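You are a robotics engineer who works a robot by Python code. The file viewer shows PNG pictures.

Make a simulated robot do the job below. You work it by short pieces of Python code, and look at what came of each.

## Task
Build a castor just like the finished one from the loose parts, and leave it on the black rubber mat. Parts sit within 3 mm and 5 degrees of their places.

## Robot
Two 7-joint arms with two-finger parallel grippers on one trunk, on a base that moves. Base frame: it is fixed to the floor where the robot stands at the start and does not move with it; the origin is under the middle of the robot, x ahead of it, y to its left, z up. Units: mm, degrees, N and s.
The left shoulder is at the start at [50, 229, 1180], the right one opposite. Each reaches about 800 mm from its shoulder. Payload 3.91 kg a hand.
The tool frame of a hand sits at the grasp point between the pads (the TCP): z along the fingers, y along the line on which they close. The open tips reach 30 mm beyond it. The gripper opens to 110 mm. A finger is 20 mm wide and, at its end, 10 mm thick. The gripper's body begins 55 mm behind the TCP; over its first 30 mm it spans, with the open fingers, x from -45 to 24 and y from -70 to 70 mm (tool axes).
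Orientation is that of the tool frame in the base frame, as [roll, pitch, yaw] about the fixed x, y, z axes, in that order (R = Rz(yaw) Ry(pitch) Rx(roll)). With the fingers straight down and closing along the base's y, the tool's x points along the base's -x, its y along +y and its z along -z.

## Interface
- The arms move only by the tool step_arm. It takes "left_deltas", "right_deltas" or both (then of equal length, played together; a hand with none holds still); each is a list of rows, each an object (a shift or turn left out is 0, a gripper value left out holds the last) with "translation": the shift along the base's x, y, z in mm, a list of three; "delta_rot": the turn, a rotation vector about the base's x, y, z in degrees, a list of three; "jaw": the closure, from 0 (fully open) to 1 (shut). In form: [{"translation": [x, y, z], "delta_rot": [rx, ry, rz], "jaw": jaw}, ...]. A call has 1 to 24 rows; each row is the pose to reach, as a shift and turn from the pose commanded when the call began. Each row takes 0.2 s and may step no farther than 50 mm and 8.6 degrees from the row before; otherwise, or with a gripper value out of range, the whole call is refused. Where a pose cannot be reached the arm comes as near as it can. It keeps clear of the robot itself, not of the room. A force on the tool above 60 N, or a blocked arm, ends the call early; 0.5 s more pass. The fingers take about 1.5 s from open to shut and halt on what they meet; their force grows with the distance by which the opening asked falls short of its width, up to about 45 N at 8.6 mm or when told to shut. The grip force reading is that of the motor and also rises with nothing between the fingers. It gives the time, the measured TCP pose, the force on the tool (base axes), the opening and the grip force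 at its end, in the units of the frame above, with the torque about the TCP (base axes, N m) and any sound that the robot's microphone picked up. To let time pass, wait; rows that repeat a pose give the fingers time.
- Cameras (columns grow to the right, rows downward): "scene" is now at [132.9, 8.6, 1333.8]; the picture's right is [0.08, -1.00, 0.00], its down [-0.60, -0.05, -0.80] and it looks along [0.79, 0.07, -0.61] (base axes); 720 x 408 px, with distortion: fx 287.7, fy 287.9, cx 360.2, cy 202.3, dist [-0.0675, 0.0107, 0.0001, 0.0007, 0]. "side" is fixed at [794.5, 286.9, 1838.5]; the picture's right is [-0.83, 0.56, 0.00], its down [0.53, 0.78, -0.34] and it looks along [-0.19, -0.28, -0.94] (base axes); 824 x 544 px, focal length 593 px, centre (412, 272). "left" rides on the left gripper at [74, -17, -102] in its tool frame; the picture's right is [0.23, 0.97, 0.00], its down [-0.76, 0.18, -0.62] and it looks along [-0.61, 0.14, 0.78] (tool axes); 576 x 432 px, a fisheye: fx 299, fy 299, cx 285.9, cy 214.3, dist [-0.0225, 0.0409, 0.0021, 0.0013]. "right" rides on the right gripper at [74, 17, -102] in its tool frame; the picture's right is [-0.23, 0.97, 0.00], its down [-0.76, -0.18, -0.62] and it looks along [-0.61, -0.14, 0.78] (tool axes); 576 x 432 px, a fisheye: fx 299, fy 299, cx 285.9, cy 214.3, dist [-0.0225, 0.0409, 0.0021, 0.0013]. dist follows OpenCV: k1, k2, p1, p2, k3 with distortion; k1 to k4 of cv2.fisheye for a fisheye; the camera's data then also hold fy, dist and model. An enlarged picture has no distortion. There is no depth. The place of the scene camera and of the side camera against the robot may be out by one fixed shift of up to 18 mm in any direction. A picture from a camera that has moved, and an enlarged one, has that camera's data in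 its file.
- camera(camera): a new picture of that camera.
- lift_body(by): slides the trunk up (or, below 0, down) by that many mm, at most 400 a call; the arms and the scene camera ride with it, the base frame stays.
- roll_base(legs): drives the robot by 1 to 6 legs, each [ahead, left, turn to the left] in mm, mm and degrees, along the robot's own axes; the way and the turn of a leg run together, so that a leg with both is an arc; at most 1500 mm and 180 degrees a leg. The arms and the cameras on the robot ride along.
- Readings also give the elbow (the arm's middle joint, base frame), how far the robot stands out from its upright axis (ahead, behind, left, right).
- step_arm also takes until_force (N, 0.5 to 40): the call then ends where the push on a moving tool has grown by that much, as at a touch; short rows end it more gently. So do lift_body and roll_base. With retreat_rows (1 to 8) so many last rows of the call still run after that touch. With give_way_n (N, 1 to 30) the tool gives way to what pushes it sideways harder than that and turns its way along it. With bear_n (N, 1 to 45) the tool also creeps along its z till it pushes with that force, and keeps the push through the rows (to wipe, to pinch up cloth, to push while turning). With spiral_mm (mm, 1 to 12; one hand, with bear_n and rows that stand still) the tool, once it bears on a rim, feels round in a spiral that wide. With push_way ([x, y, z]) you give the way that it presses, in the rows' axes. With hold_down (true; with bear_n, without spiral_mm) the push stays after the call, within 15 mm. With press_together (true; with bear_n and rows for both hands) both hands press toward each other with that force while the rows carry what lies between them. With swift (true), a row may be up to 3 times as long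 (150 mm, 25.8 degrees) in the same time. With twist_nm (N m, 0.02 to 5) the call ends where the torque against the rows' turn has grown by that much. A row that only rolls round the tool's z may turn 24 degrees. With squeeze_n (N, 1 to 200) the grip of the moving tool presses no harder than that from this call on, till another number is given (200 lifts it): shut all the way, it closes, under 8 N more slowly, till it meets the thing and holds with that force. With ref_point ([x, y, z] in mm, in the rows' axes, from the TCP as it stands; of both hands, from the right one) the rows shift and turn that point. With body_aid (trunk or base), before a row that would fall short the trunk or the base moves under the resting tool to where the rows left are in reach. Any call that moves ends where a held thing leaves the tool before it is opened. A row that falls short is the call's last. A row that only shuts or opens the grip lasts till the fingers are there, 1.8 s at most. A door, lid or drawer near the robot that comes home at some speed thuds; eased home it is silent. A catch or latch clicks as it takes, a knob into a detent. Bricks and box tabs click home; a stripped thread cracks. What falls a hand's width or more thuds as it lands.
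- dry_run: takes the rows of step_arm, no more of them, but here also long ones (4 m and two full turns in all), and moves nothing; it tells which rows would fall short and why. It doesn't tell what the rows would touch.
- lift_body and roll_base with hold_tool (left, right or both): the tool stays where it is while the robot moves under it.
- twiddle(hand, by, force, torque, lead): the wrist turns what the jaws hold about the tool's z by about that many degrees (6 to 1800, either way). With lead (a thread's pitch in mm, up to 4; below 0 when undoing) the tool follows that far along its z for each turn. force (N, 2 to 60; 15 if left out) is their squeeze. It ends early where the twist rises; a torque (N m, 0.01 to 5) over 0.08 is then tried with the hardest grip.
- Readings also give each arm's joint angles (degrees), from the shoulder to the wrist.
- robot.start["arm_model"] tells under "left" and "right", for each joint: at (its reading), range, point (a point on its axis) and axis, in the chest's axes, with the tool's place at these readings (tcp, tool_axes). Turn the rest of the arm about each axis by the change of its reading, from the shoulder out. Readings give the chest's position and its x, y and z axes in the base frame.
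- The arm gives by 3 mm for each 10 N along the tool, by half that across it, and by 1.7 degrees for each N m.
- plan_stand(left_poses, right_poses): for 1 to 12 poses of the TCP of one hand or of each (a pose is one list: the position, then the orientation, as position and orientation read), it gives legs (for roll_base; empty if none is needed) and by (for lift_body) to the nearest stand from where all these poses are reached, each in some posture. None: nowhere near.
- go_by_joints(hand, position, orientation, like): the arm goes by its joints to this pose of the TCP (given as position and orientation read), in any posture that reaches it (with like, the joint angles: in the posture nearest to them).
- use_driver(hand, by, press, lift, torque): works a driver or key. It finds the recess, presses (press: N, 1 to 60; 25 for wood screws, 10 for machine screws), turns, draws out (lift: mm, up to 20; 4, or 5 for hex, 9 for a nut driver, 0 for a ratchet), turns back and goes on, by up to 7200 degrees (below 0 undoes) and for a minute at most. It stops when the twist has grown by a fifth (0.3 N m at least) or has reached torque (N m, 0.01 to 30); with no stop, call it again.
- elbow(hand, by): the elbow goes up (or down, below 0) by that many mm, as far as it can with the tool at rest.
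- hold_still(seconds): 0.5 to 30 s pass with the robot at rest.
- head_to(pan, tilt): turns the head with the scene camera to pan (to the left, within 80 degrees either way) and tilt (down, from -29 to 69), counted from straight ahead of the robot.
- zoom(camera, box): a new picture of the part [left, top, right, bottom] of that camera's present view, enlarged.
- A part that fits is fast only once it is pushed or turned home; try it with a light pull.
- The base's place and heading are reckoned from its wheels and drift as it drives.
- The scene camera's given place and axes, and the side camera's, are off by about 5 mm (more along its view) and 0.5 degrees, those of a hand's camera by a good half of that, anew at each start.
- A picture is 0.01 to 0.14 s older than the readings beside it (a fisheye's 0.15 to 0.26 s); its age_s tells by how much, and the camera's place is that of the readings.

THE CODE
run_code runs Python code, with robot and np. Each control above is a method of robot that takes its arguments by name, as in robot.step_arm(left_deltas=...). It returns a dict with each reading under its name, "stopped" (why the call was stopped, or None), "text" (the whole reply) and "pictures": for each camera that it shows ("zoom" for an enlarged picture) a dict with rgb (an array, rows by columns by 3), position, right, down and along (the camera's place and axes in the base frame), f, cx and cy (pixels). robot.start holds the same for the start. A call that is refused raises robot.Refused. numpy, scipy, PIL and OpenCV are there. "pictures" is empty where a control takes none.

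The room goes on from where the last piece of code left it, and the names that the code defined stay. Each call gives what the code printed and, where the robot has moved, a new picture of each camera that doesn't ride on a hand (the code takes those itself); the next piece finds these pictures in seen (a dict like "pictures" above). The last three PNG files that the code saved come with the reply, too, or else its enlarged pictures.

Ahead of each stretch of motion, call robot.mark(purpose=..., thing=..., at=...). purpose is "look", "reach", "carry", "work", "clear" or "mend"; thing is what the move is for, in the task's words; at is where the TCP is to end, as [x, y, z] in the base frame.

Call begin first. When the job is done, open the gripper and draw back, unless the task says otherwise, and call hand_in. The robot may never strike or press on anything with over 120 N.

Request:
begin()

```text
The code runs in /workdir/runs/start0.
clock: 0.0
left_position: [310.2, 166.7, 1164.4]
left_orientation: [179.8, -0.1, 180.0]
left_force: [0.7, 0.2, -0.3]
left_wrist_torque: [0.01, 0.0, 0.01]
left_width: 110.0
left_grasp_force: 0.1
left_joint angles: [121.3, 49.4, -87.3, 124.5, 122.2, -99.6, 78.4]
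left_elbow: [234.5, 448.8, 1294.1]
right_position: [404.3, -98.8, 1118.6]
right_orientation: [-180.0, 0.0, 179.9]
right_force: [0.1, -0.1, -0.7]
right_wrist_torque: [0.03, 0.0, 0.05]
right_width: 110.0
right_grasp_force: 0.0
right_joint angles: [99.1, 31.8, -76.7, 106.0, -77.2, 104.9, -103.2]
right_elbow: [316.9, -377.0, 1226.2]
trunk travel left (down, up): [-400.0, 103.0]
robot x, y, heading: [0.7, -1.7, 0.1]
stands out: [450.0, 295.0, 511.0, 439.0]
chest position: [-0.8, 0.3, 1180.8]
chest axes: [[1.0, 0.0, 0.0], [0.0, 1.0, 0.0], [0.0, 0.0, 1.0]]
head pan, tilt: [4.7, 37.3]
at 0 s; pictures: scene, side
```

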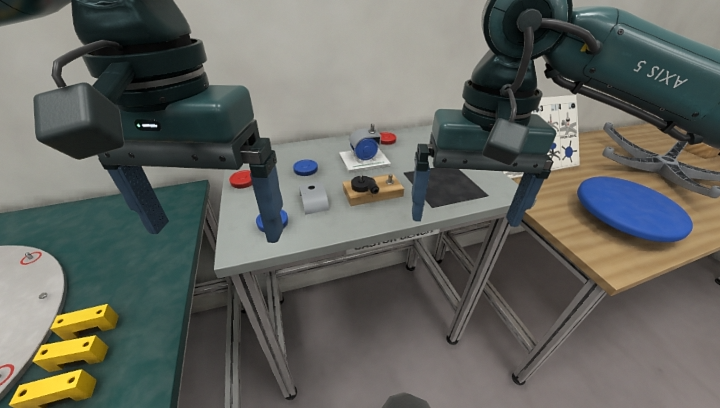

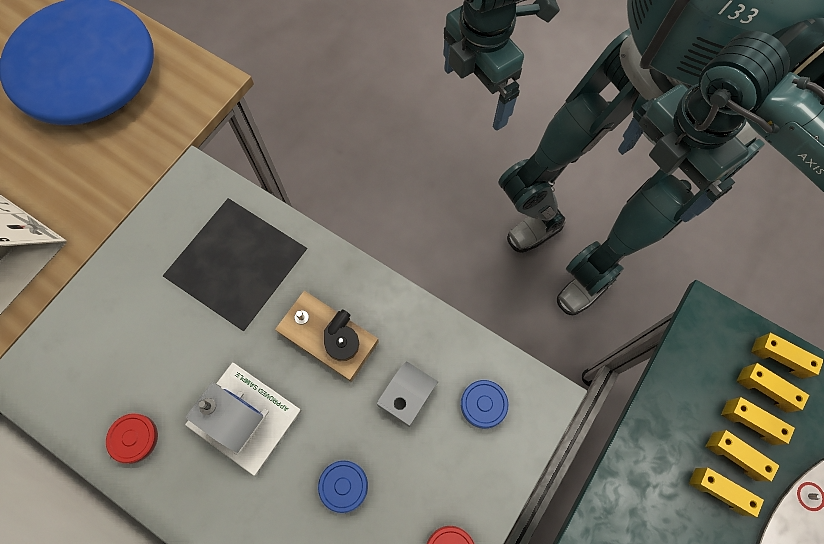

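```python
from PIL import Image
import cv2, json
print(robot.start.keys())
print({k:v for k,v in robot.start['pictures']['scene'].items() if k!='rgb'})
print({k:v for k,v in robot.start['pictures']['side'].items() if k!='rgb'})
print(json.dumps(robot.start['arm_model']))
def Z(cam,box,name):
    r=robot.zoom(camera=cam,box=box); p=r['pictures']['zoom']
    Image.fromarray(p['rgb']).save(name+'.png'); 
    return p
z1=Z('side',[170,345,310,485],'z1')
z2=Z('side',[265,275,395,395],'z2')
z3=Z('scene',[330,115,410,175],'z3')
print({k:v for k,v in z1.items() if k!='rgb'}, z1['rgb'].shape)
```

```text
dict_keys(['stopped', 'text', 'clock', 'left_position', 'left_orientation', 'left_force', 'left_wrist_torque', 'left_width', 'left_grasp_force', 'left_joint angles', 'left_elbow', 'right_position', 'right_orientation', 'right_force', 'right_wrist_torque', 'right_width', 'right_grasp_force', 'right_joint angles', 'right_elbow', 'trunk travel left (down, up)', 'robot x, y, heading', 'stands out', 'chest position', 'chest axes', 'head pan, tilt', 'pictures', 'arm_model'])
{'position': array([ 132.9,    8.6, 1333.8]), 'right': array([ 0.0826, -0.9966,  0.    ]), 'down': array([-0.6038, -0.05  , -0.7956]), 'along': array([ 0.7928,  0.0657, -0.6059]), 'f': 287.7, 'cx': 360.2, 'cy': 202.3, 'fy': 287.9, 'dist': array([-0.0675,  0.0107,  0.0001,  0.0007,  0.    ]), 'model': 'radial', 'age_s': 0.019}
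{'position': array([ 794.5,  286.9, 1838.5]), 'right': array([-0.8252,  0.5649,  0.    ]), 'down': array([ 0.5321,  0.7774, -0.3354]), 'along': array([-0.1895, -0.2768, -0.9421]), 'f': 592.8, 'cx': 412.0, 'cy': 272.0, 'age_s': 0.118}
{"left": {"at": [121.3, 49.36, -87.26, 124.47, 122.22, -99.61, 78.43], "range": [[-66.0, 170.0], [-23.0, 147.0], [-147.0, 147.0], [2.0, 144.0], [-164.0, 164.0], [-115.0, 115.0], [-172.0, 172.0]], "point": [[50.0, 164.6, 0.0], [50.0, 229.0, 0.0], [101.8, 299.6, 31.5], [235.0, 451.2, 113.6], [270.2, 363.6, 140.1], [310.7, 166.6, 174.1], [310.7, 166.6, 119.1]], "axis": [[0.0, -1.0, 0.0], [-0.5196, 0.0, 0.8544], [-0.5565, -0.7588, -0.3384], [0.55, -0.0311, -0.8346], [-0.1984, 0.9658, -0.1668], [-0.9796, -0.2011, 0.0009], [0.0009, 0.0, 1.0]], "slides": [false, false, false, false, false, false, false], "tcp": [310.5, 166.6, -15.9], "tool_axes": [[-1.0, -0.0005, 0.0009], [-0.0005, 1.0, 0.0], [-0.0009, 0.0, -1.0]]}, "right": {"at": [99.07, 31.85, -76.74, 106.03, -77.23, 104.95, -103.18], "range": [[-66.0, 170.0], [-23.0, 147.0], [-147.0, 147.0], [2.0, 144.0], [-164.0, 164.0], [-115.0, 115.0], [-172.0, 172.0]], "point": [[50.0, -164.6, 0.0], [50.0, -229.0, 0.0], [128.0, -278.1, 12.5], [319.5, -376.0, 47.7], [359.4, -291.3, 76.7], [404.5, -99.5, 129.5], [404.5, -99.5, 74.5]], "axis": [[0.0, -1.0, 0.0], [0.1576, 0.0, -0.9875], [0.8388, -0.5277, 0.1339], [-0.2729, -0.1948, 0.9421], [0.2211, 0.9404, 0.2585], [-0.9735, 0.2289, -0.0001], [0.0002, 0.0005, -1.0]], "slides": [false, false, false, false, false, false, false], "tcp": [404.6, -99.4, -60.5], "tool_axes": [[-1.0, 0.0009, -0.0002], [0.0009, 1.0, 0.0005], [0.0002, 0.0005, -1.0]]}}
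{'position': array([ 794.5,  286.9, 1838.5]), 'right': array([-0.8252,  0.5649,  0.    ]), 'down': array([ 0.5321,  0.7774, -0.3354]), 'along': array([-0.1895, -0.2768, -0.9421]), 'f': 2303.3, 'cx': 1080.3, 'cy': -283.7, 'age_s': 0.118} (544, 824, 3)
at 0 s; pictures: z1.png, z2.png, z3.png
```

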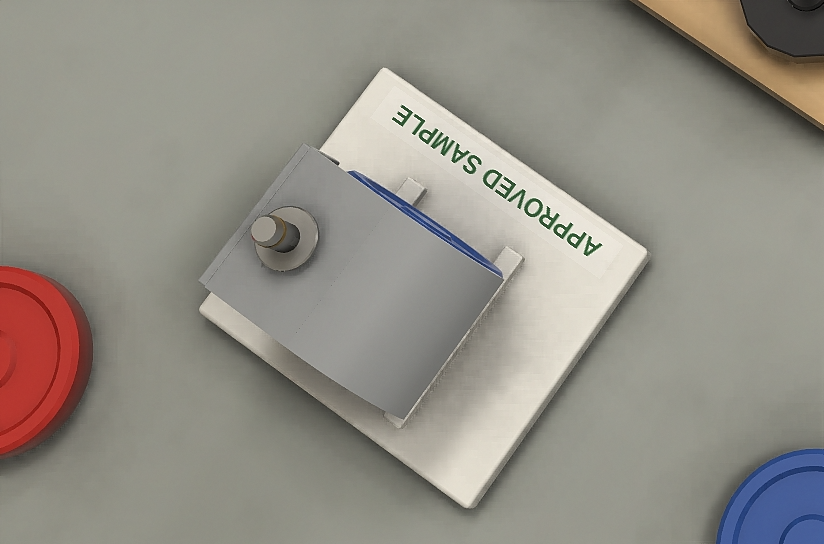

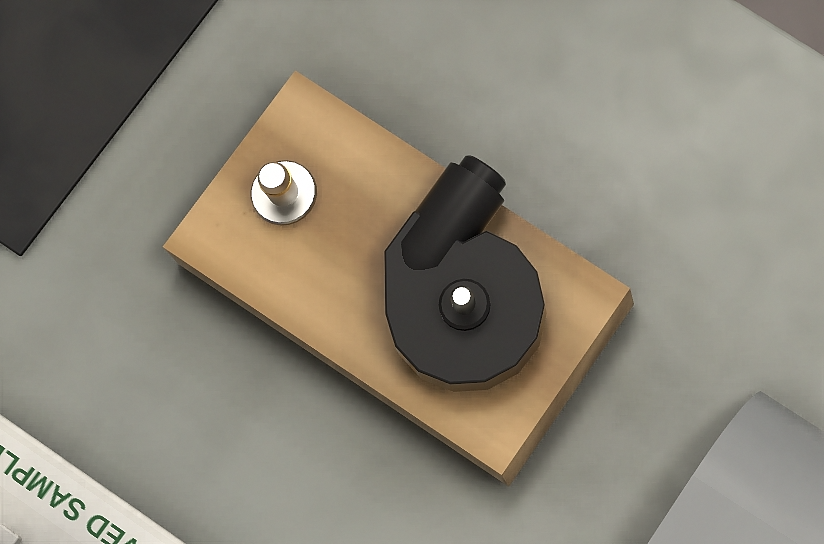

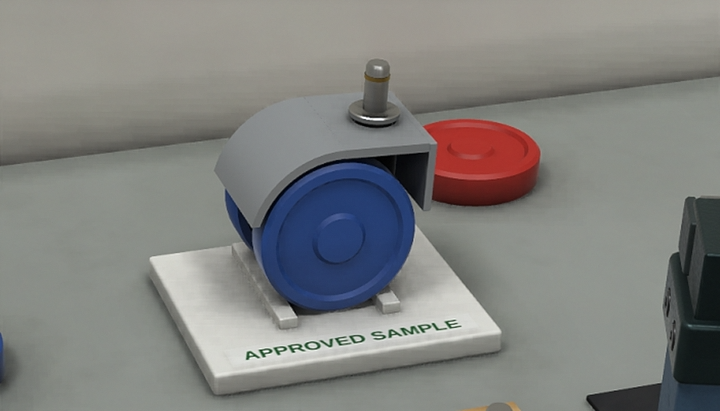

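```python
z4=Z('scene',[335,165,415,215],'z1')
z5=Z('scene',[285,175,345,220],'z2')
z6=Z('side',[360,350,520,440],'z3')
```

```text
at 0 s; pictures: z1.png, z2.png, z3.png
```

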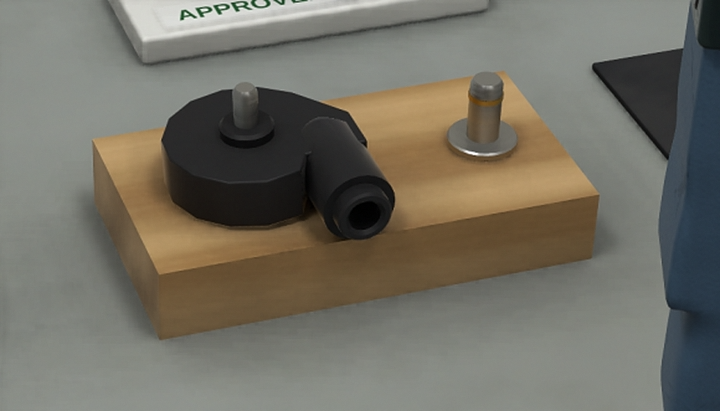

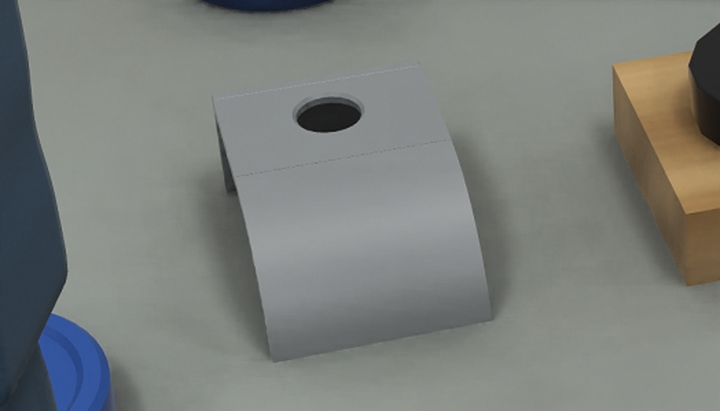

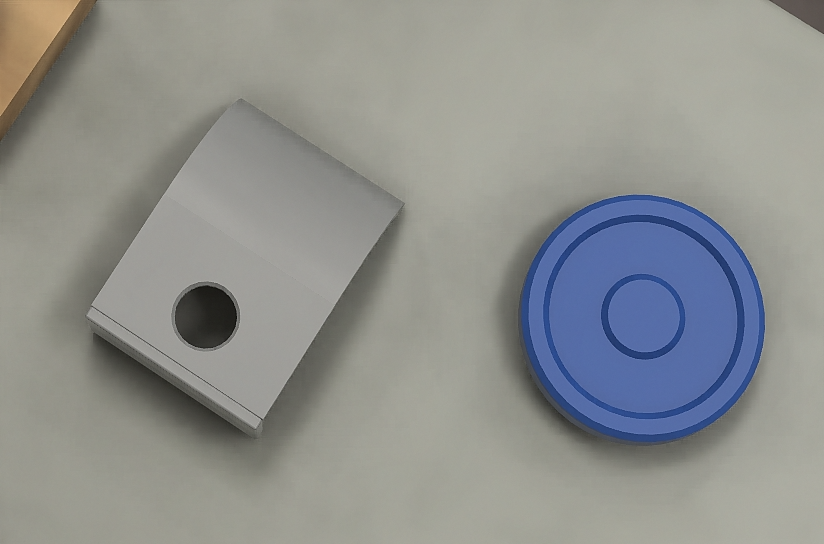

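```python
z7=Z('scene',[500,85,620,185],'z1')
z8=Z('scene',[200,110,520,290],'z2')
z9=Z('side',[290,440,490,544],'z3')
```

```text
at 0 s; pictures: z1.png, z2.png, z3.png
```

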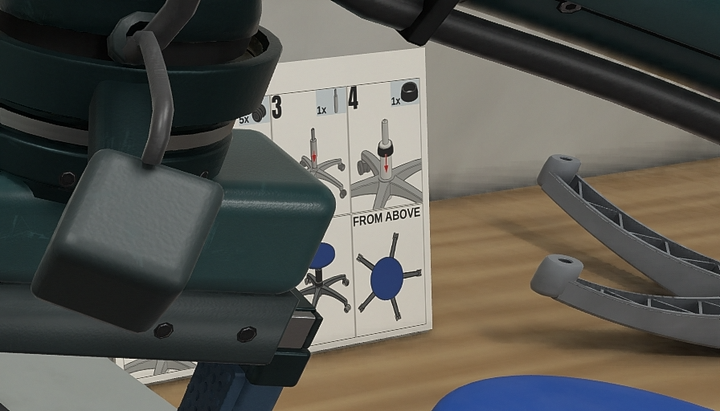

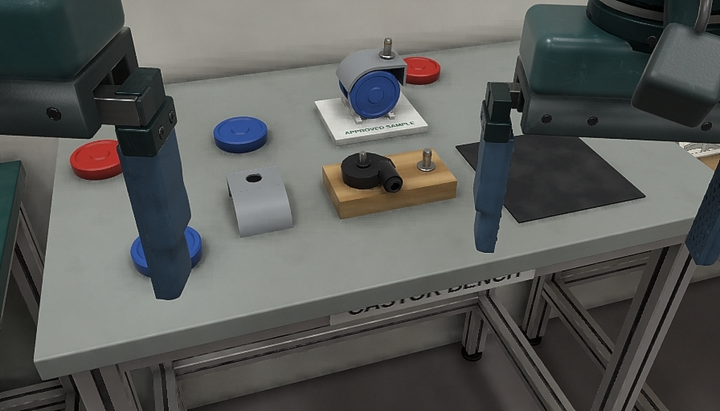

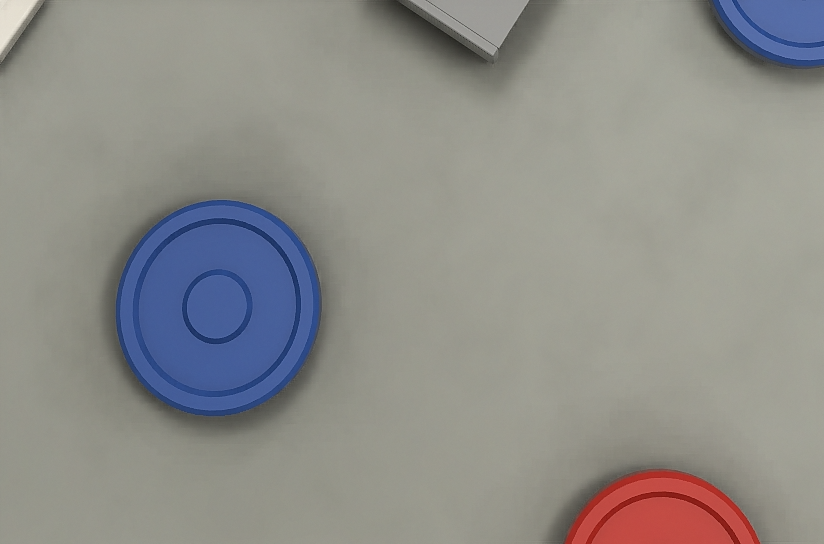

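```python
from scipy.spatial.transform import Rotation as Rot
from scipy.optimize import least_squares
def C(cam,name=None):
    p=robot.camera(camera=cam)['pictures'][cam]
    if name: Image.fromarray(p['rgb']).save(name+'.png')
    return p
def ray(p,uv):
    uv=np.array(uv,float).reshape(-1,1,2)
    K=np.array([[p['f'],0,p['cx']],[0,p.get('fy',p['f']),p['cy']],[0,0,1]])
    if 'dist' in p and p.get('model')=='radial':
        n=cv2.undistortPoints(uv,K,np.array(p['dist'],float))
    elif 'dist' in p:
        n=cv2.fisheye.undistortPoints(uv,K,np.array(p['dist'],float))
    else:
        n=cv2.undistortPoints(uv,K,None)
    n=n.reshape(-1,2)
    d=n[:,:1]*p['right']+n[:,1:]*p['down']+p['along']
    d/=np.linalg.norm(d,axis=1)[:,None]
    return d if len(d)>1 else d[0]
def proj(p,X):
    X=np.array(X,float).reshape(-1,3)-p['position']
    c=np.stack([X@p['right'],X@p['down'],X@p['along']],1)
    K=np.array([[p['f'],0,p['cx']],[0,p.get('fy',p['f']),p['cy']],[0,0,1]])
    if 'dist' in p and p.get('model')=='radial':
        u,_=cv2.projectPoints(c,np.zeros(3),np.zeros(3),K,np.array(p['dist'],float))
    elif 'dist' in p:
        u,_=cv2.fisheye.projectPoints(c.reshape(-1,1,3),np.zeros(3),np.zeros(3),K,np.array(p['dist'],float))
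    else:
        u,_=cv2.projectPoints(c,np.zeros(3),np.zeros(3),K,None)
    u=u.reshape(-1,2)
    return u if len(u)>1 else u[0]
def onz(p,uv,z):
    d=np.atleast_2d(ray(p,uv)); t=(z-p['position'][2])/d[:,2]
    X=p['position']+d*t[:,None]
    return X if len(X)>1 else X[0]
def tri(*obs):
    A=np.zeros((3,3));b=np.zeros(3);L=[]
    for p,uv in obs:
        d=ray(p,uv);M=np.eye(3)-np.outer(d,d);A+=M;b+=M@p['position'];L.append((M,p['position']))
    X=np.linalg.solve(A,b)
    return X.round(1),[round(float(np.linalg.norm(M@(X-o))),1) for M,o in L]
np.set_printoptions(suppress=True,precision=2,linewidth=150)
L0=C('left','z1');R0=C('right','z2')
print({k:v for k,v in L0.items() if k!='rgb'})
print('block corners')
print(tri((z2,(295,71)),(z4,(599,195))))
print(tri((z2,(631,289)),(z4,(159,273))))
print(tri((z2,(505,475)),(z4,(92,139))))
print(tri((z2,(163,246)),(z4,(507,71))))
print('axle top',tri((z2,(461,295)),(z4,(245,87))))
print('stem top',tri((z2,(272,175)),(z4,(487,78))))
print('sample stem',tri((z1,(264,229)),(z3,(378,63))))
print('hood hole',tri((z6,(206,316)),(z5,(329,112))))
print('hood c',tri((z6,(240,98)),(z5,(494,320))),tri((z6,(405,204)),(z5,(273,361))))
print('plate',tri((z1,(385,68)),(z3,(500,333))),tri((z1,(648,251)),(z3,(216,377))),tri((z1,(471,506)),(z3,(150,258))))
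```

```text
{'position': array([ 237.6,  148.8, 1266.3]), 'right': array([-0.23,  0.97,  0.  ]), 'down': array([0.76, 0.18, 0.62]), 'along': array([ 0.61,  0.14, -0.78]), 'f': 299.0, 'cx': 285.9, 'cy': 214.3, 'fy': 299.0, 'dist': array([-0.02,  0.04,  0.  ,  0.  ]), 'model': 'fisheye', 'age_s': 0.155}
block corners
(array([771.7, -59.1, 900.1]), [3.5, 3.5])
(array([714.7,  78.2, 901.9]), [3.0, 3.0])
(array([787. , 108.6, 902.2]), [2.9, 2.9])
(array([844.5, -29.6, 900.6]), [3.1, 3.1])
axle top (array([766.9,  55.7, 937.9]), [3.3, 3.3])
stem top (array([798.7, -21.3, 925.8]), [3.4, 3.4])
sample stem (array([977.8,  37.4, 993.7]), [3.0, 3.0])
hood hole (array([743.5, 184.2, 910. ]), [3.2, 3.2])
hood c (array([694.7, 130.2, 876. ]), [3.3, 3.3]) (array([670.8, 187.1, 877. ]), [3.2, 3.2])
plate (array([928.9, -24.6, 886. ]), [3.5, 3.5]) (array([876.5, 101.4, 887.1]), [3.3, 3.3]) (array([983.4, 146.3, 888.5]), [3.0, 3.0])
at 0 s; pictures: z1.png, z2.png
```

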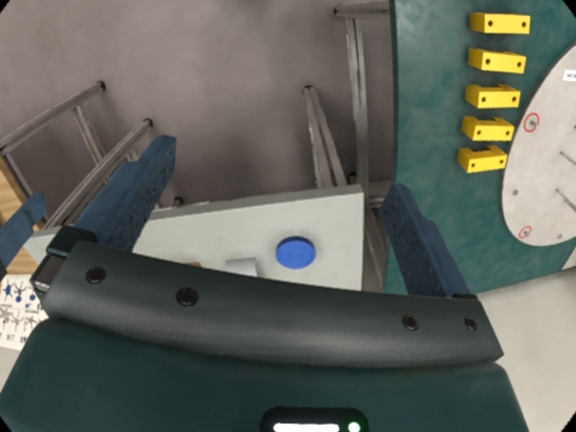

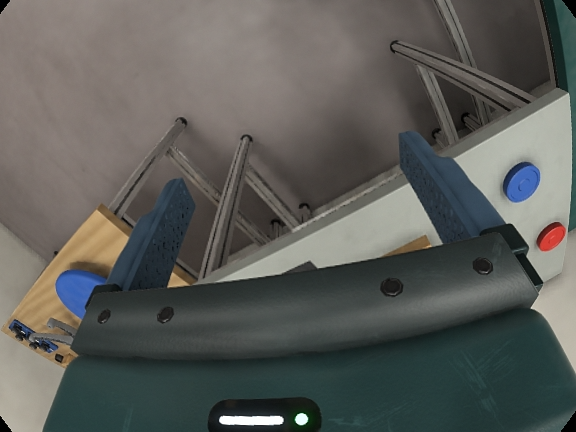

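```python
S0=robot.start['pictures']['side'];H0=robot.start['pictures']['scene']
zt=875
for n,uv in dict(c1=(192,146),c2=(587,391),c3=(0,411),c4=(505,543),mat1=(228,198),mat2=(307,248),mat3=(244,330),mat4=(163,275),g1=(695,281),g2=(823,354),g3=(562,543),w1=(252,77),w2=(128,2)).items():
    print(n,onz(S0,uv,zt))
for n,uv in dict(b1=(485,404),b2=(343,487),r1=(131,438)).items():
    print(n,onz(S0,uv,zt+14))
print(tri((S0,(587,391)),(H0,(215,270))))
print(tri((S0,(587,391)),(L0,(364,192))),tri((S0,(587,391)),(R0,(569,96))),tri((L0,(364,192)),(R0,(569,96))))
print(tri((S0,(485,404)),(L0,(296,253))),tri((S0,(485,404)),(R0,(522,182))),tri((L0,(296,253)),(R0,(522,182))))
print(tri((S0,(695,281)),(H0,(208,181))))
za=Z('scene',[345,120,390,165],'z1')
zb=Z('scene',[345,170,400,200],'z2')
zc=Z('side',[310,300,375,365],'z3')
print(za['f']/287.7,zc['f']/593)
```

```text
c1 [ 798.54 -434.15  875.  ]
c2 [483.05 330.83 875.  ]
c3 [1274.75 -172.91  875.  ]
c4 [727.91 433.97 875.  ]
mat1 [ 794.73 -300.88  875.  ]
mat2 [ 727.18 -136.81  875.  ]
mat3 [889.79 -69.71 875.  ]
mat4 [ 957.65 -233.9   875.  ]
g1 [209.23 291.66 875.  ]
g2 [123.87 503.67 875.  ]
g3 [658.12 481.75 875.  ]
w1 [ 630.23 -506.58  875.  ]
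w2 [ 749.93 -813.53  875.  ]
b1 [633.29 255.03 889.  ]
b2 [883.35 232.81 889.  ]
r1 [1115.88  -12.68  889.  ]
(array([481.8, 332.8, 875.4]), [2.4, 2.4])
(array([476.6, 335.2, 861.1]), [4.1, 4.1]) (array([477.9, 333.2, 870.3]), [4.1, 4.1]) (array([473.4, 336.7, 868.6]), [2.2, 2.2])
(array([629.8, 257.4, 872.9]), [3.0, 3.0]) (array([626.7, 258.8, 876.1]), [6.0, 6.0]) (array([617.8, 257.1, 883.2]), [0.7, 0.7])
(array([ 399.6,  258.1, 1149.2]), [38.0, 38.0])
9.05526590198123 8.365767284991568
at 0 s; pictures: z1.png, z2.png, z3.png
```

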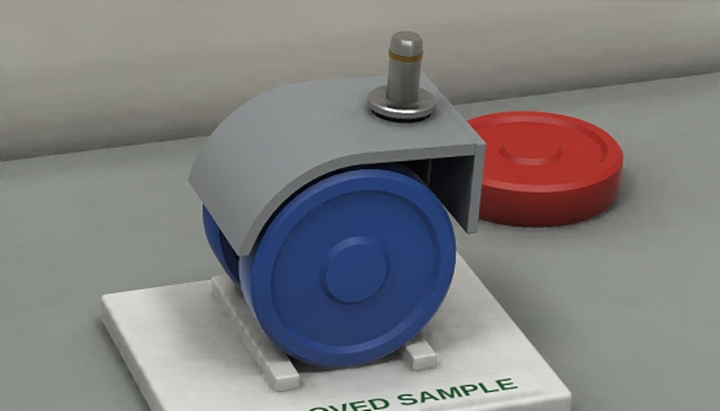

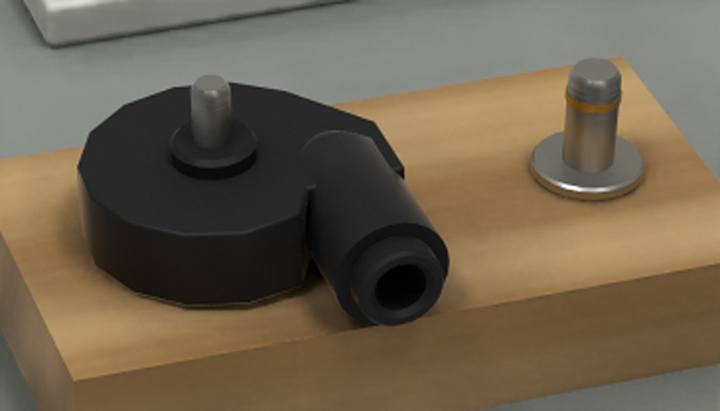

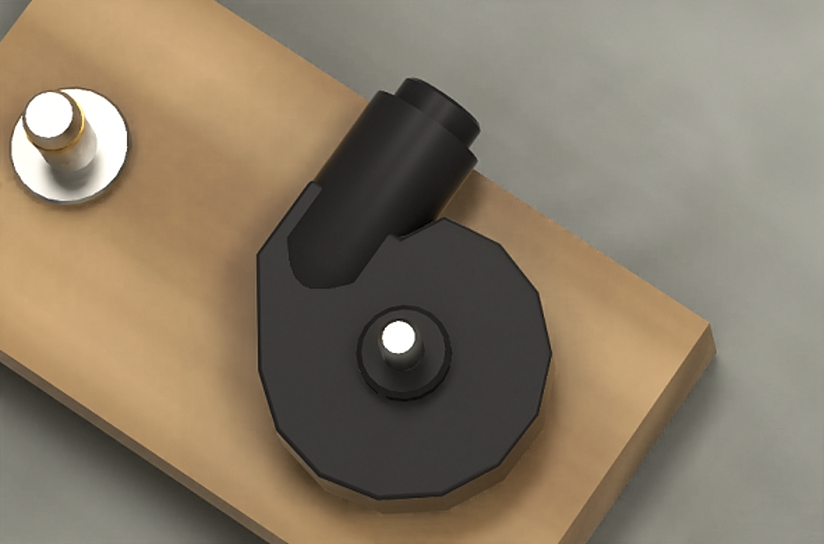

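```python
th=np.radians(22.45);U=np.array([np.cos(th),np.sin(th),0]);V=np.array([-np.sin(th),np.cos(th),0]);W=np.array([0,0,1.]);B=np.stack([U,V,W],1)
def b(X): return np.array(X)@B
print('hood side view pts')
for uv,z in [((240,98),876),((405,204),876),((168,195),910),((333,303),910),((92,306),910),((264,419),910),((86,315),910),((257,429),910),((206,316),910),((172,316),910),((240,316),910)]:
    print(uv,b(onz(z6,uv,z)))
for a,c in [((168,195),(452,140)),((333,303),(236,177)),((86,315),(419,62)),((257,429),(212,95)),((206,316),(329,112)),((240,98),(494,320)),((405,204),(273,361)),((261,437),(227,190))]:
    X,e=tri((z6,a),(z5,c));print(b(X),e)
print('wheels')
print(b(onz(z6,[(521,317),(765,317),(643,194),(643,441)],890)))
print(np.linalg.norm(np.diff(onz(z6,[(521,317),(765,317)],890),axis=0)),np.linalg.norm(np.diff(onz(z9,[(116,308),(321,308)],890),axis=0)))
print('body')
print(b(onz(zc,[(444,218),(499,243),(538,291),(552,352),(539,414),(500,468),(443,496),(380,499),(320,476),(276,430),(259,370),(258,255),(314,181),(404,352),(358,352),(451,352)],921)))
print(b(onz(zc,[(379,92),(477,160),(406,79),(481,131)],912)))
zf=Z('scene',[395,130,455,230],'z1')
zg=Z('side',[430,0,570,140],'z2')
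zh=Z('scene',[225,120,305,250],'z3')
```

```text
hood side view pts
(240, 98) [ 691.46 -148.32  876.  ]
(405, 204) [691.14 -86.53 876.  ]
(168, 195) [ 733.53 -146.43  910.  ]
(333, 303) [733.3 -87.1 910. ]
(92, 306) [ 773.53 -147.05  910.  ]
(264, 419) [772.91 -85.9  910.  ]
(86, 315) [ 776.71 -147.06  910.  ]
(257, 429) [776.45 -86.06 910.  ]
(206, 316) [ 757.31 -116.84  910.  ]
(172, 316) [ 762.88 -125.36  910.  ]
(240, 316) [ 751.75 -108.32  910.  ]
[ 733.66 -143.87  909.4 ] [2.6, 2.6]
[733.41 -83.72 910.  ] [3.4, 3.4]
[ 776.93 -143.9   909.1 ] [3.3, 3.3]
[776.49 -82.91 909.9 ] [3.2, 3.2]
[ 757.49 -113.69  910.  ] [3.2, 3.2]
[ 691.77 -144.96  876.  ] [3.3, 3.3]
[691.41 -83.24 877.  ] [3.2, 3.2]
[775.43 -82.58 876.6 ] [2.9, 2.9]
wheels
[[703.04 -37.77 890.  ]
 [662.26  24.67 890.  ]
 [650.43 -25.75 890.  ]
 [714.27  12.3  890.  ]]
74.57401270481519 74.86302627584075
body
[[ 703.93 -254.48  921.  ]
 [ 702.2  -242.92  921.  ]
 [ 705.8  -231.39  921.  ]
 [ 714.   -222.45  921.  ]
 [ 725.06 -217.71  921.  ]
 [ 737.44 -217.95  921.  ]
 [ 747.58 -223.82  921.  ]
 [ 754.47 -233.33  921.  ]
 [ 757.07 -245.23  921.  ]
 [ 754.51 -257.23  921.  ]
 [ 746.98 -266.63  921.  ]
 [ 729.11 -279.85  921.  ]
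 [ 711.56 -279.42  921.  ]
 [ 729.25 -245.79  921.  ]
 [ 733.99 -253.05  921.  ]
 [ 724.41 -238.38  921.  ]]
[[ 688.95 -281.65  912.  ]
 [ 689.69 -257.93  912.  ]
 [ 683.95 -278.79  912.  ]
 [ 684.53 -260.61  912.  ]]
at 0 s; pictures: z1.png, z2.png, z3.png
```

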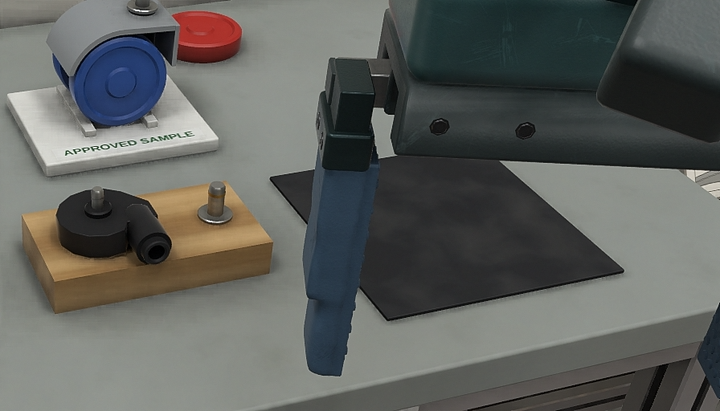

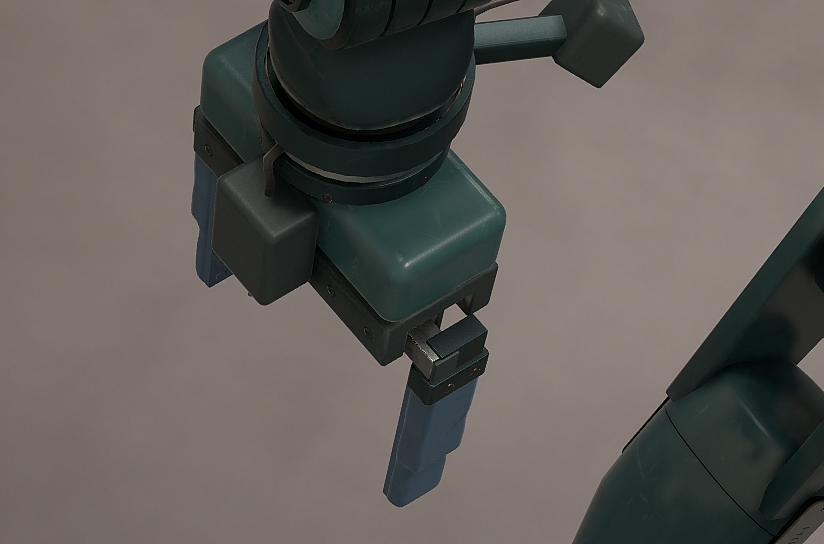

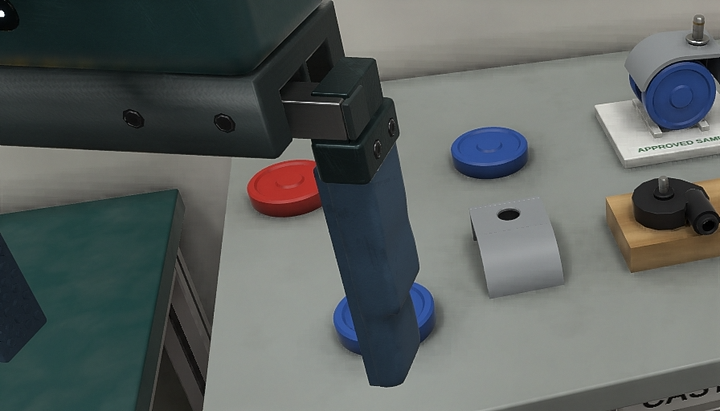

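```python
def Rv(ax,deg): return Rot.from_rotvec(np.radians(deg)*np.array(ax,float)/np.linalg.norm(ax)).as_matrix()
def Rof(o): return Rot.from_euler('xyz',o,degrees=True).as_matrix()
def rv(R): return np.degrees(Rot.from_matrix(R).as_rotvec())
ex,ey,ez=np.eye(3)
D0=np.diag([-1.,1,-1])
st=robot.start
def pose(h,s=None):
    s=s or st
    return np.array(s[h+'_position'],float),Rof(s[h+'_orientation'])
T15=Rv(ey,-15)@D0
print(T15)
def seq_test(h,wps,stand):
    p0,R0_=pose(h);rows=[]
    for p,R in wps:
        rows.append(dict(translation=list(map(float,np.array(p)-np.array([stand[0],stand[1],0])-p0)),delta_rot=list(map(float,rv(R@R0_.T)))))
    r=robot.dry_run(**{h+'_deltas':rows});print(h,r['text'])
    return r
LH=Rv(ex,-90)@T15   # tool points -v, boss toward robot
LU=Rv(ey,90)@LH
print(LH,LU)
RH=Rv(ex,90)@T15
Ls=[((670,-7,980),T15),((670,-7,900),T15),((690,-100,990),T15),((715,-245,970),T15),((715,-245,925),T15),((715,-245,990),T15),((690,-140,1030),Rv(ey,45)@LH),((690,-170,1030),Rv(ey,45)@LH),((640,-50,980),LU),((640,-50,908),LU),((640,-80,990),LU),((700,-470,990),T15),((700,-470,945),T15)]
Rs=[((880,-123,1020),T15),((890,-123,900),T15),((860,-150,1030),T15),((690,-300,1030),Rv(ey,45)@RH),((690,-260,1030),Rv(ey,45)@RH),((750,-116,1000),D0),((750,-116,920),D0),((664,-95,1030),D0),((664,-95,970),D0),((720,-326,1020),D0),((720,-326,930),D0),((664,-95,1030),D0)]
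r=seq_test('left',Ls,(320,-220));r=seq_test('right',Rs,(320,-220))
print(r.keys())
```

```text
[[-0.97  0.    0.26]
 [ 0.    1.    0.  ]
 [-0.26  0.   -0.97]]
[[-0.97  0.    0.26]
 [-0.26  0.   -0.97]
 [-0.   -1.   -0.  ]] [[-0.   -1.   -0.  ]
 [-0.26  0.   -0.97]
 [ 0.97 -0.   -0.26]]
left left hand would fall short: row 12, 13 (row 12: the arm would meet the other arm; short by 178.0 mm and 55.0 degrees; no clear posture reaches the last pose from here; it does with the base 0.0 mm ahead and -100.0 to the left; it does with the tool turned by [-14.0, 0.0, -4.0] degrees about the base axes; with body_aid the robot looks for a place from which the rows are in reach)
right right hand would fall short: row 8, 9, 10, 12 (row 8: the arm would meet the other arm; short by 37.0 mm and 0.0 degrees; no clear posture reaches the last pose from here; it does with the base 71.0 mm ahead and 71.0 to the left; it does with the tool turned by [0.0, 15.0, 0.0] degrees about the base axes; with body_aid the robot looks for a place from which the rows are in reach)
dict_keys(['stopped', 'text', 'right hand would fall short', 'pictures'])
at 0 s; pictures: scene, side
```

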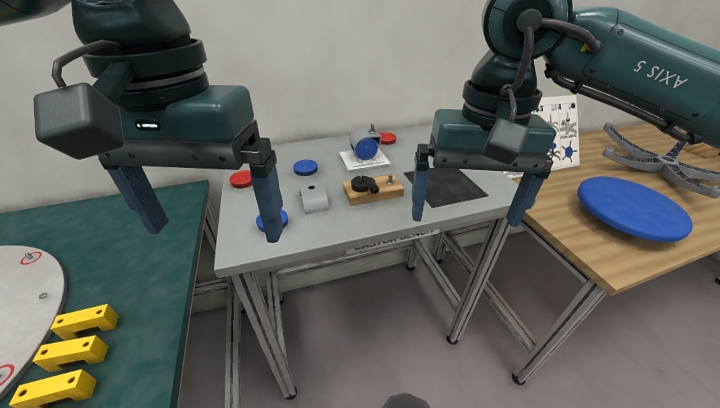

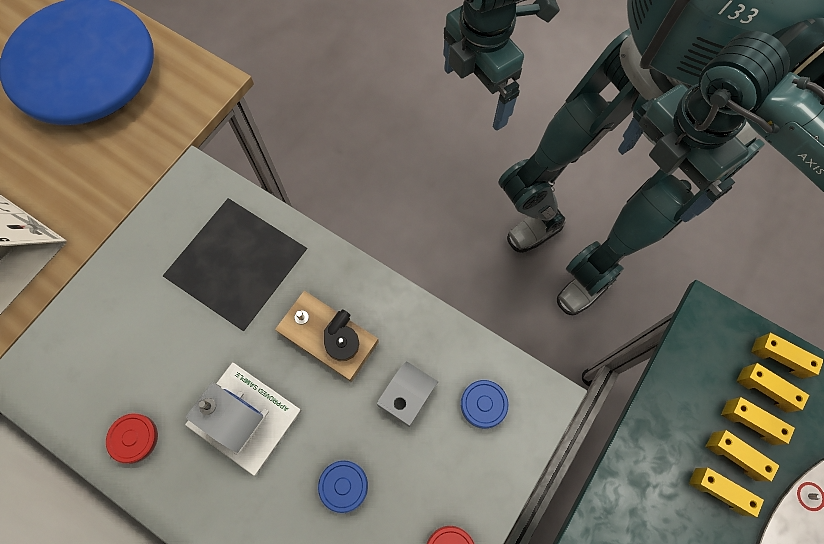

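```python
tgt=B@np.array([315,-220,0.])
a=Rv(ez,-22.45/2)@tgt/0.9936
print(tgt,a)
robot.mark(purpose='reach',thing='the loose castor parts on the bench',at=list(map(float,B@np.array([315+310,-220+167,1164]))))
st=robot.roll_base(legs=[[float(a[0]),float(a[1]),22.4]])
print(st['text'])
robot.mark(purpose='look',thing='the loose parts',at=list(map(float,st['left_position'])))
st=robot.head_to(pan=5,tilt=52)
print(st['text'])
print(b(st['left_position']),b(st['right_position']))
L1=C('left','z1');R1=C('right','z2')
```

```text
[375.14 -83.04   0.  ] [ 354.07 -155.47    0.  ]
clock: 2.6
left_position: [606.3, 189.1, 1165.9]
left_orientation: [180.0, -0.1, -158.6]
left_force: [0.3, 0.1, 0.0]
left_wrist_torque: [0.02, -0.01, -0.01]
left_width: 110.0
left_grasp_force: 0.1
left_joint angles: [121.3, 49.3, -87.3, 124.5, 122.2, -99.6, 78.4]
left_elbow: [434.8, 426.4, 1294.7]
right_position: [791.0, -22.4, 1120.4]
right_orientation: [-179.9, 0.0, -158.6]
right_force: [0.4, -0.4, -0.5]
right_wrist_torque: [-0.02, -0.05, 0.0]
right_width: 110.0
right_grasp_force: 0.0
right_joint angles: [99.1, 31.8, -76.7, 106.0, -77.2, 105.0, -103.2]
right_elbow: [816.8, -310.6, 1227.0]
trunk travel left (down, up): [-400.0, 103.0]
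robot x, y, heading: [378.8, -78.6, 21.7]
stands out: [449.0, 295.0, 511.0, 439.0]
chest position: [378.4, -78.7, 1179.8]
chest axes: [[0.9305, 0.3662, 0.0009], [-0.3662, 0.9305, -0.0002], [-0.0009, -0.0002, 1.0]]
head pan, tilt: [4.7, 37.3]
clock: 3.7
left_position: [609.2, 189.5, 1163.8]
left_orientation: [180.0, -0.1, -158.6]
left_force: [0.3, -0.6, -0.1]
left_wrist_torque: [-0.02, 0.0, 0.03]
left_width: 110.0
left_grasp_force: 0.1
left_joint angles: [121.3, 49.4, -87.3, 124.5, 122.2, -99.6, 78.4]
left_elbow: [434.8, 426.4, 1294.7]
right_position: [792.5, -22.8, 1119.1]
right_orientation: [180.0, 0.1, -158.6]
right_force: [-1.1, 0.3, -0.2]
right_wrist_torque: [0.03, 0.0, -0.02]
right_width: 110.0
right_grasp_force: 0.0
right_joint angles: [99.1, 31.9, -76.7, 106.0, -77.2, 104.9, -103.2]
right_elbow: [816.5, -312.1, 1225.3]
trunk travel left (down, up): [-400.0, 103.0]
robot x, y, heading: [379.9, -75.9, 21.8]
stands out: [450.0, 295.0, 511.0, 439.0]
chest position: [379.2, -79.1, 1179.9]
chest axes: [[0.9305, 0.3664, 0.0], [-0.3664, 0.9305, 0.0], [0.0, 0.0, 1.0]]
head pan, tilt: [5.1, 52.0]
[ 635.4  -57.5 1163.8] [ 723.73 -323.71 1119.1 ]
at 4 s; pictures: scene, side, z1.png, z2.png
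```

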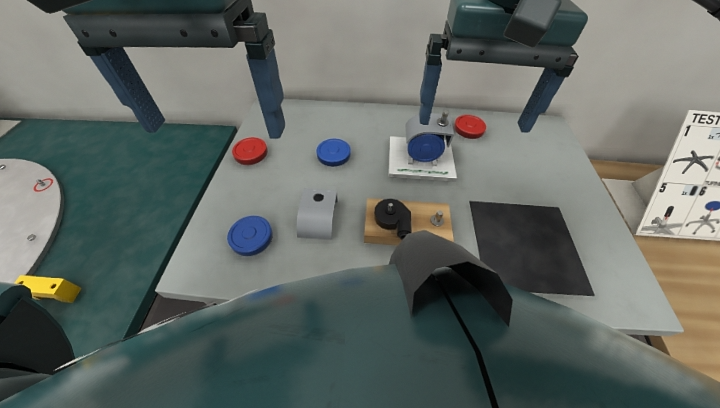

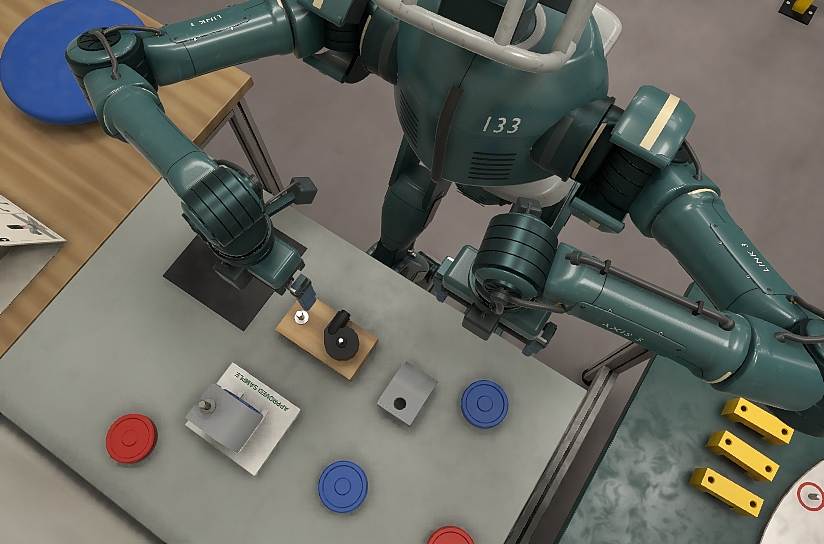

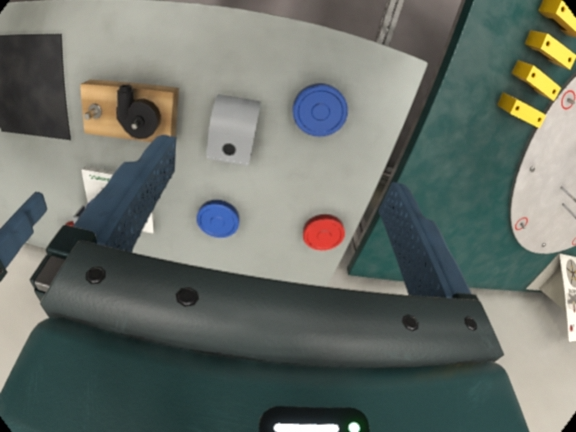

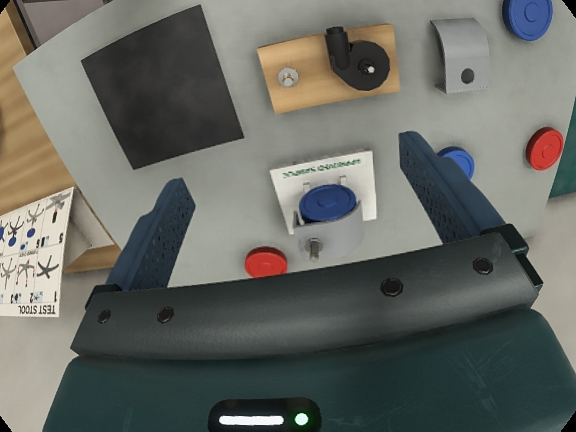

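```python
H1=seen['scene'];S1=seen['side']
print({k:v for k,v in S1.items() if k!='rgb'})
print({k:v for k,v in H1.items() if k!='rgb'})
ha=Z('scene',[350,185,470,253],'z1')
la=Z('left',[70,65,190,155],'z2')
ra=Z('right',[250,10,410,130],'z3')
print({k:v for k,v in la.items() if k!='rgb'})
```

```text
{'position': array([ 794.4,  286.8, 1838.5]), 'right': array([-0.83,  0.56,  0.  ]), 'down': array([ 0.53,  0.78, -0.34]), 'along': array([-0.19, -0.28, -0.94]), 'f': 592.8, 'cx': 412.0, 'cy': 272.0, 'age_s': 0.07}
{'position': array([ 486.4,  -28.5, 1309. ]), 'right': array([ 0.45, -0.89,  0.  ]), 'down': array([-0.7 , -0.35, -0.62]), 'along': array([ 0.55,  0.28, -0.79]), 'f': 287.7, 'cx': 360.2, 'cy': 202.3, 'fy': 287.9, 'dist': array([-0.07,  0.01,  0.  ,  0.  ,  0.  ]), 'model': 'radial', 'age_s': 0.037}
{'position': array([ 545.4,  146.1, 1266.9]), 'right': array([-0.57,  0.82,  0.  ]), 'down': array([0.65, 0.44, 0.62]), 'along': array([ 0.51,  0.35, -0.78]), 'f': 901.0, 'cx': 880.1, 'cy': 686.1, 'age_s': 0.174}
at 4 s; pictures: z1.png, z2.png, z3.png
```

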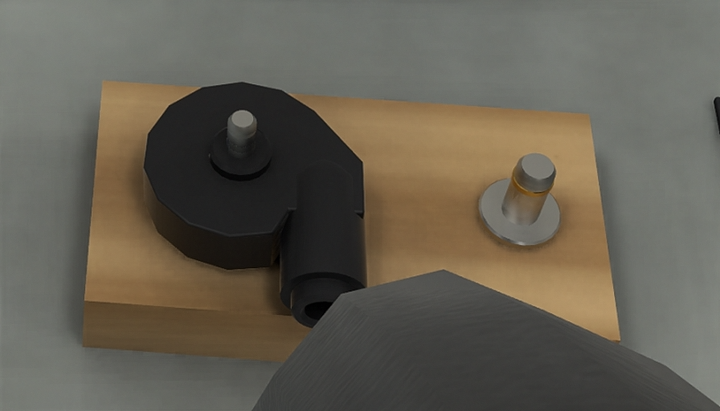

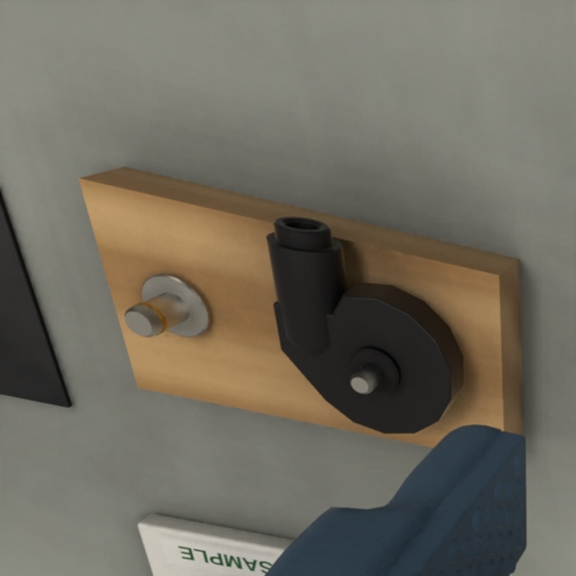

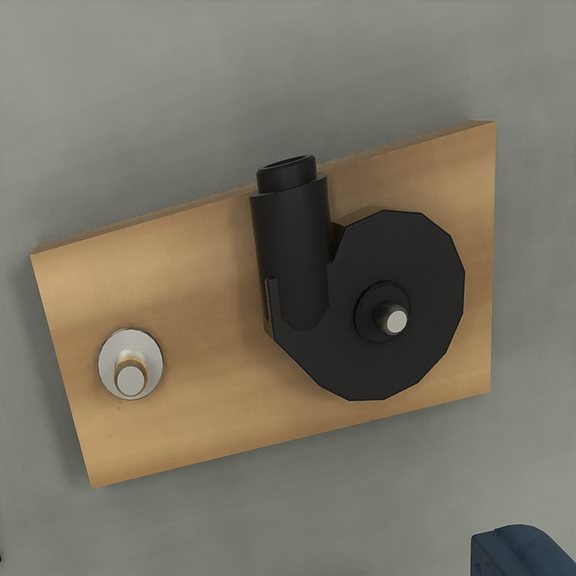

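```python
hb=Z('scene',[215,183,350,260],'z1')
lb=Z('left',[195,65,355,185],'z2')
rb=Z('right',[420,0,560,105],'z3')
```

```text
at 4 s; pictures: z1.png, z2.png, z3.png
```

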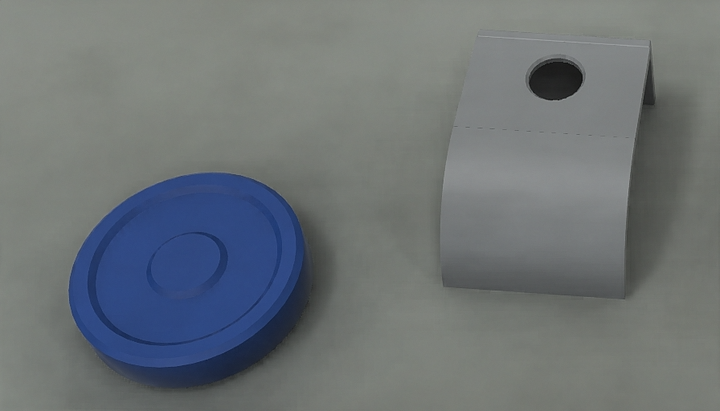

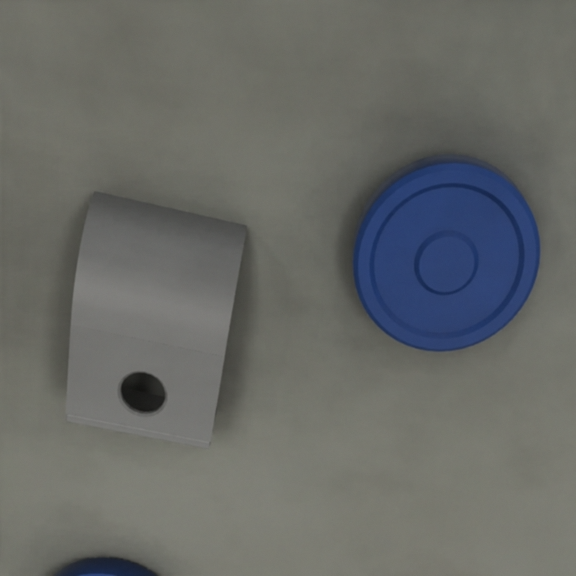

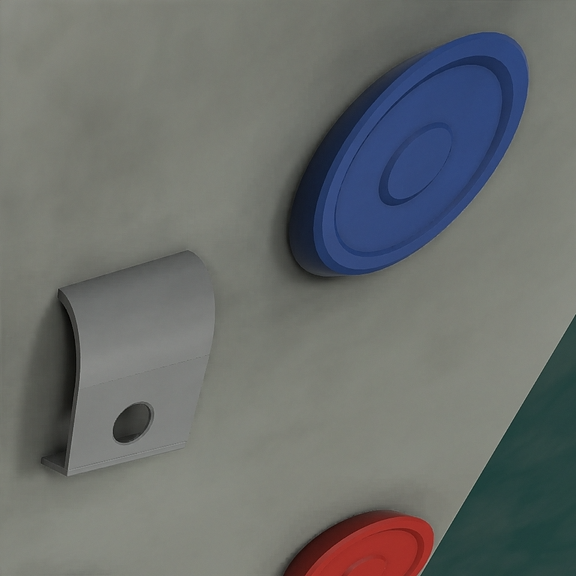

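```python
hc=Z('scene',[310,100,470,190],'z1')
rc=Z('right',[250,145,400,270],'z2')
hd=Z('scene',[385,105,470,185],'z3')
```

```text
at 4 s; pictures: z1.png, z2.png, z3.png
```

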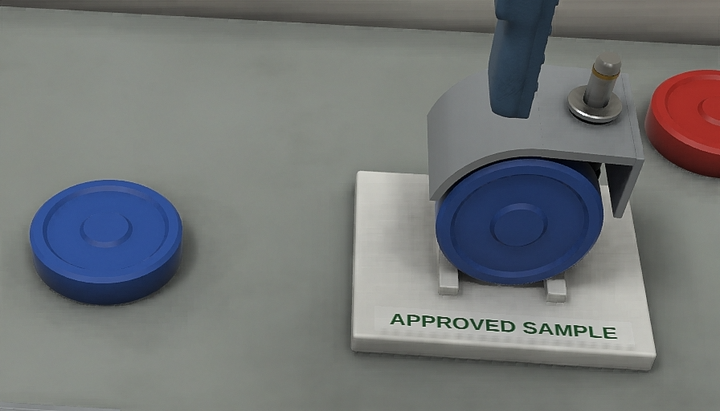

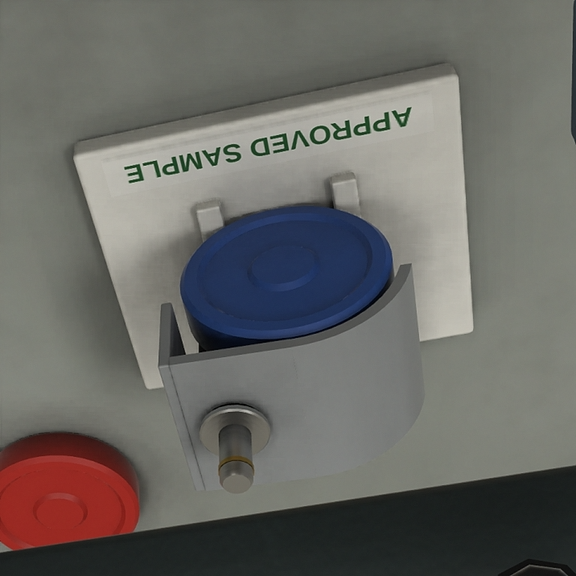

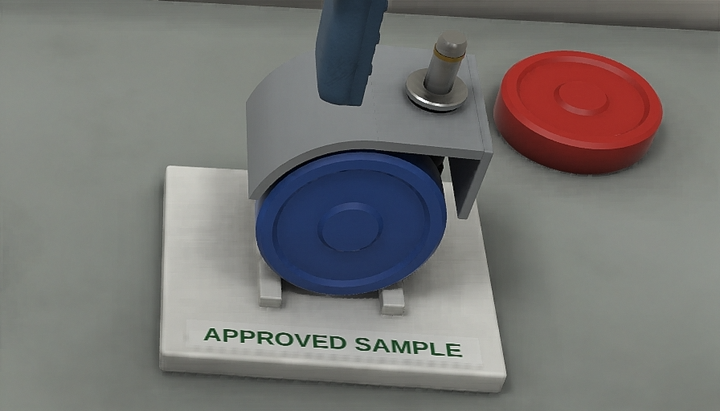

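```python
def Zq(cam,box):
    return robot.zoom(camera=cam,box=[float(x) for x in box])['pictures']['zoom']
def draw(p,pts=None,lines=None,col=(255,0,0),img=None):
    im=(p['rgb'] if img is None else img).copy()
    if pts is not None:
        for u in np.atleast_2d(proj(p,pts)):
            cv2.circle(im,(int(u[0]*16),int(u[1]*16)),32,col,-1,cv2.LINE_AA,4)
    for L in (lines or []):
        u=proj(p,L); cv2.polylines(im,[np.round(u*16).astype(np.int32)],False,col,1,cv2.LINE_AA,4)
    return im
def save(name,*ims):
    h=max(i.shape[0] for i in ims)
    Image.fromarray(np.hstack([np.pad(i,((0,h-i.shape[0]),(0,0),(0,0))) for i in ims])).save(name+'.png')
def padlines(h,s=None):
    s=s or st;p,R=pose(h,s);w=s[h+'_width']/2
    return [p+np.array([[-10,sg*w,0],[-10,sg*w,30],[10,sg*w,30],[10,sg*w,0]])@R.T for sg in(-1,1)]
st1=st
lf1=Zq('left',[120,125,200,205]);lf2=Zq('left',[365,170,445,250])
rf1=Zq('right',[135,168,215,248]);rf2=Zq('right',[380,120,460,200])
hf1=Zq('scene',[110,85,190,145]);hf2=Zq('scene',[235,90,315,150]);hf3=Zq('scene',[395,85,465,130]);hf4=Zq('scene',[495,92,565,140])
save('z1',draw(lf1,lines=padlines('left')),draw(lf2,lines=padlines('left')))
save('z2',draw(rf1,lines=padlines('right')),draw(rf2,lines=padlines('right')))
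save('z3',np.vstack([draw(hf1,lines=padlines('left')),draw(hf3,lines=padlines('right'))]),np.vstack([draw(hf2,lines=padlines('left')),draw(hf4,lines=padlines('right'))]))
print(hf1['rgb'].shape,lf1['rgb'].shape)
```

```text
(411, 720, 3) (576, 576, 3)
at 4 s; pictures: z1.png, z2.png, z3.png
```

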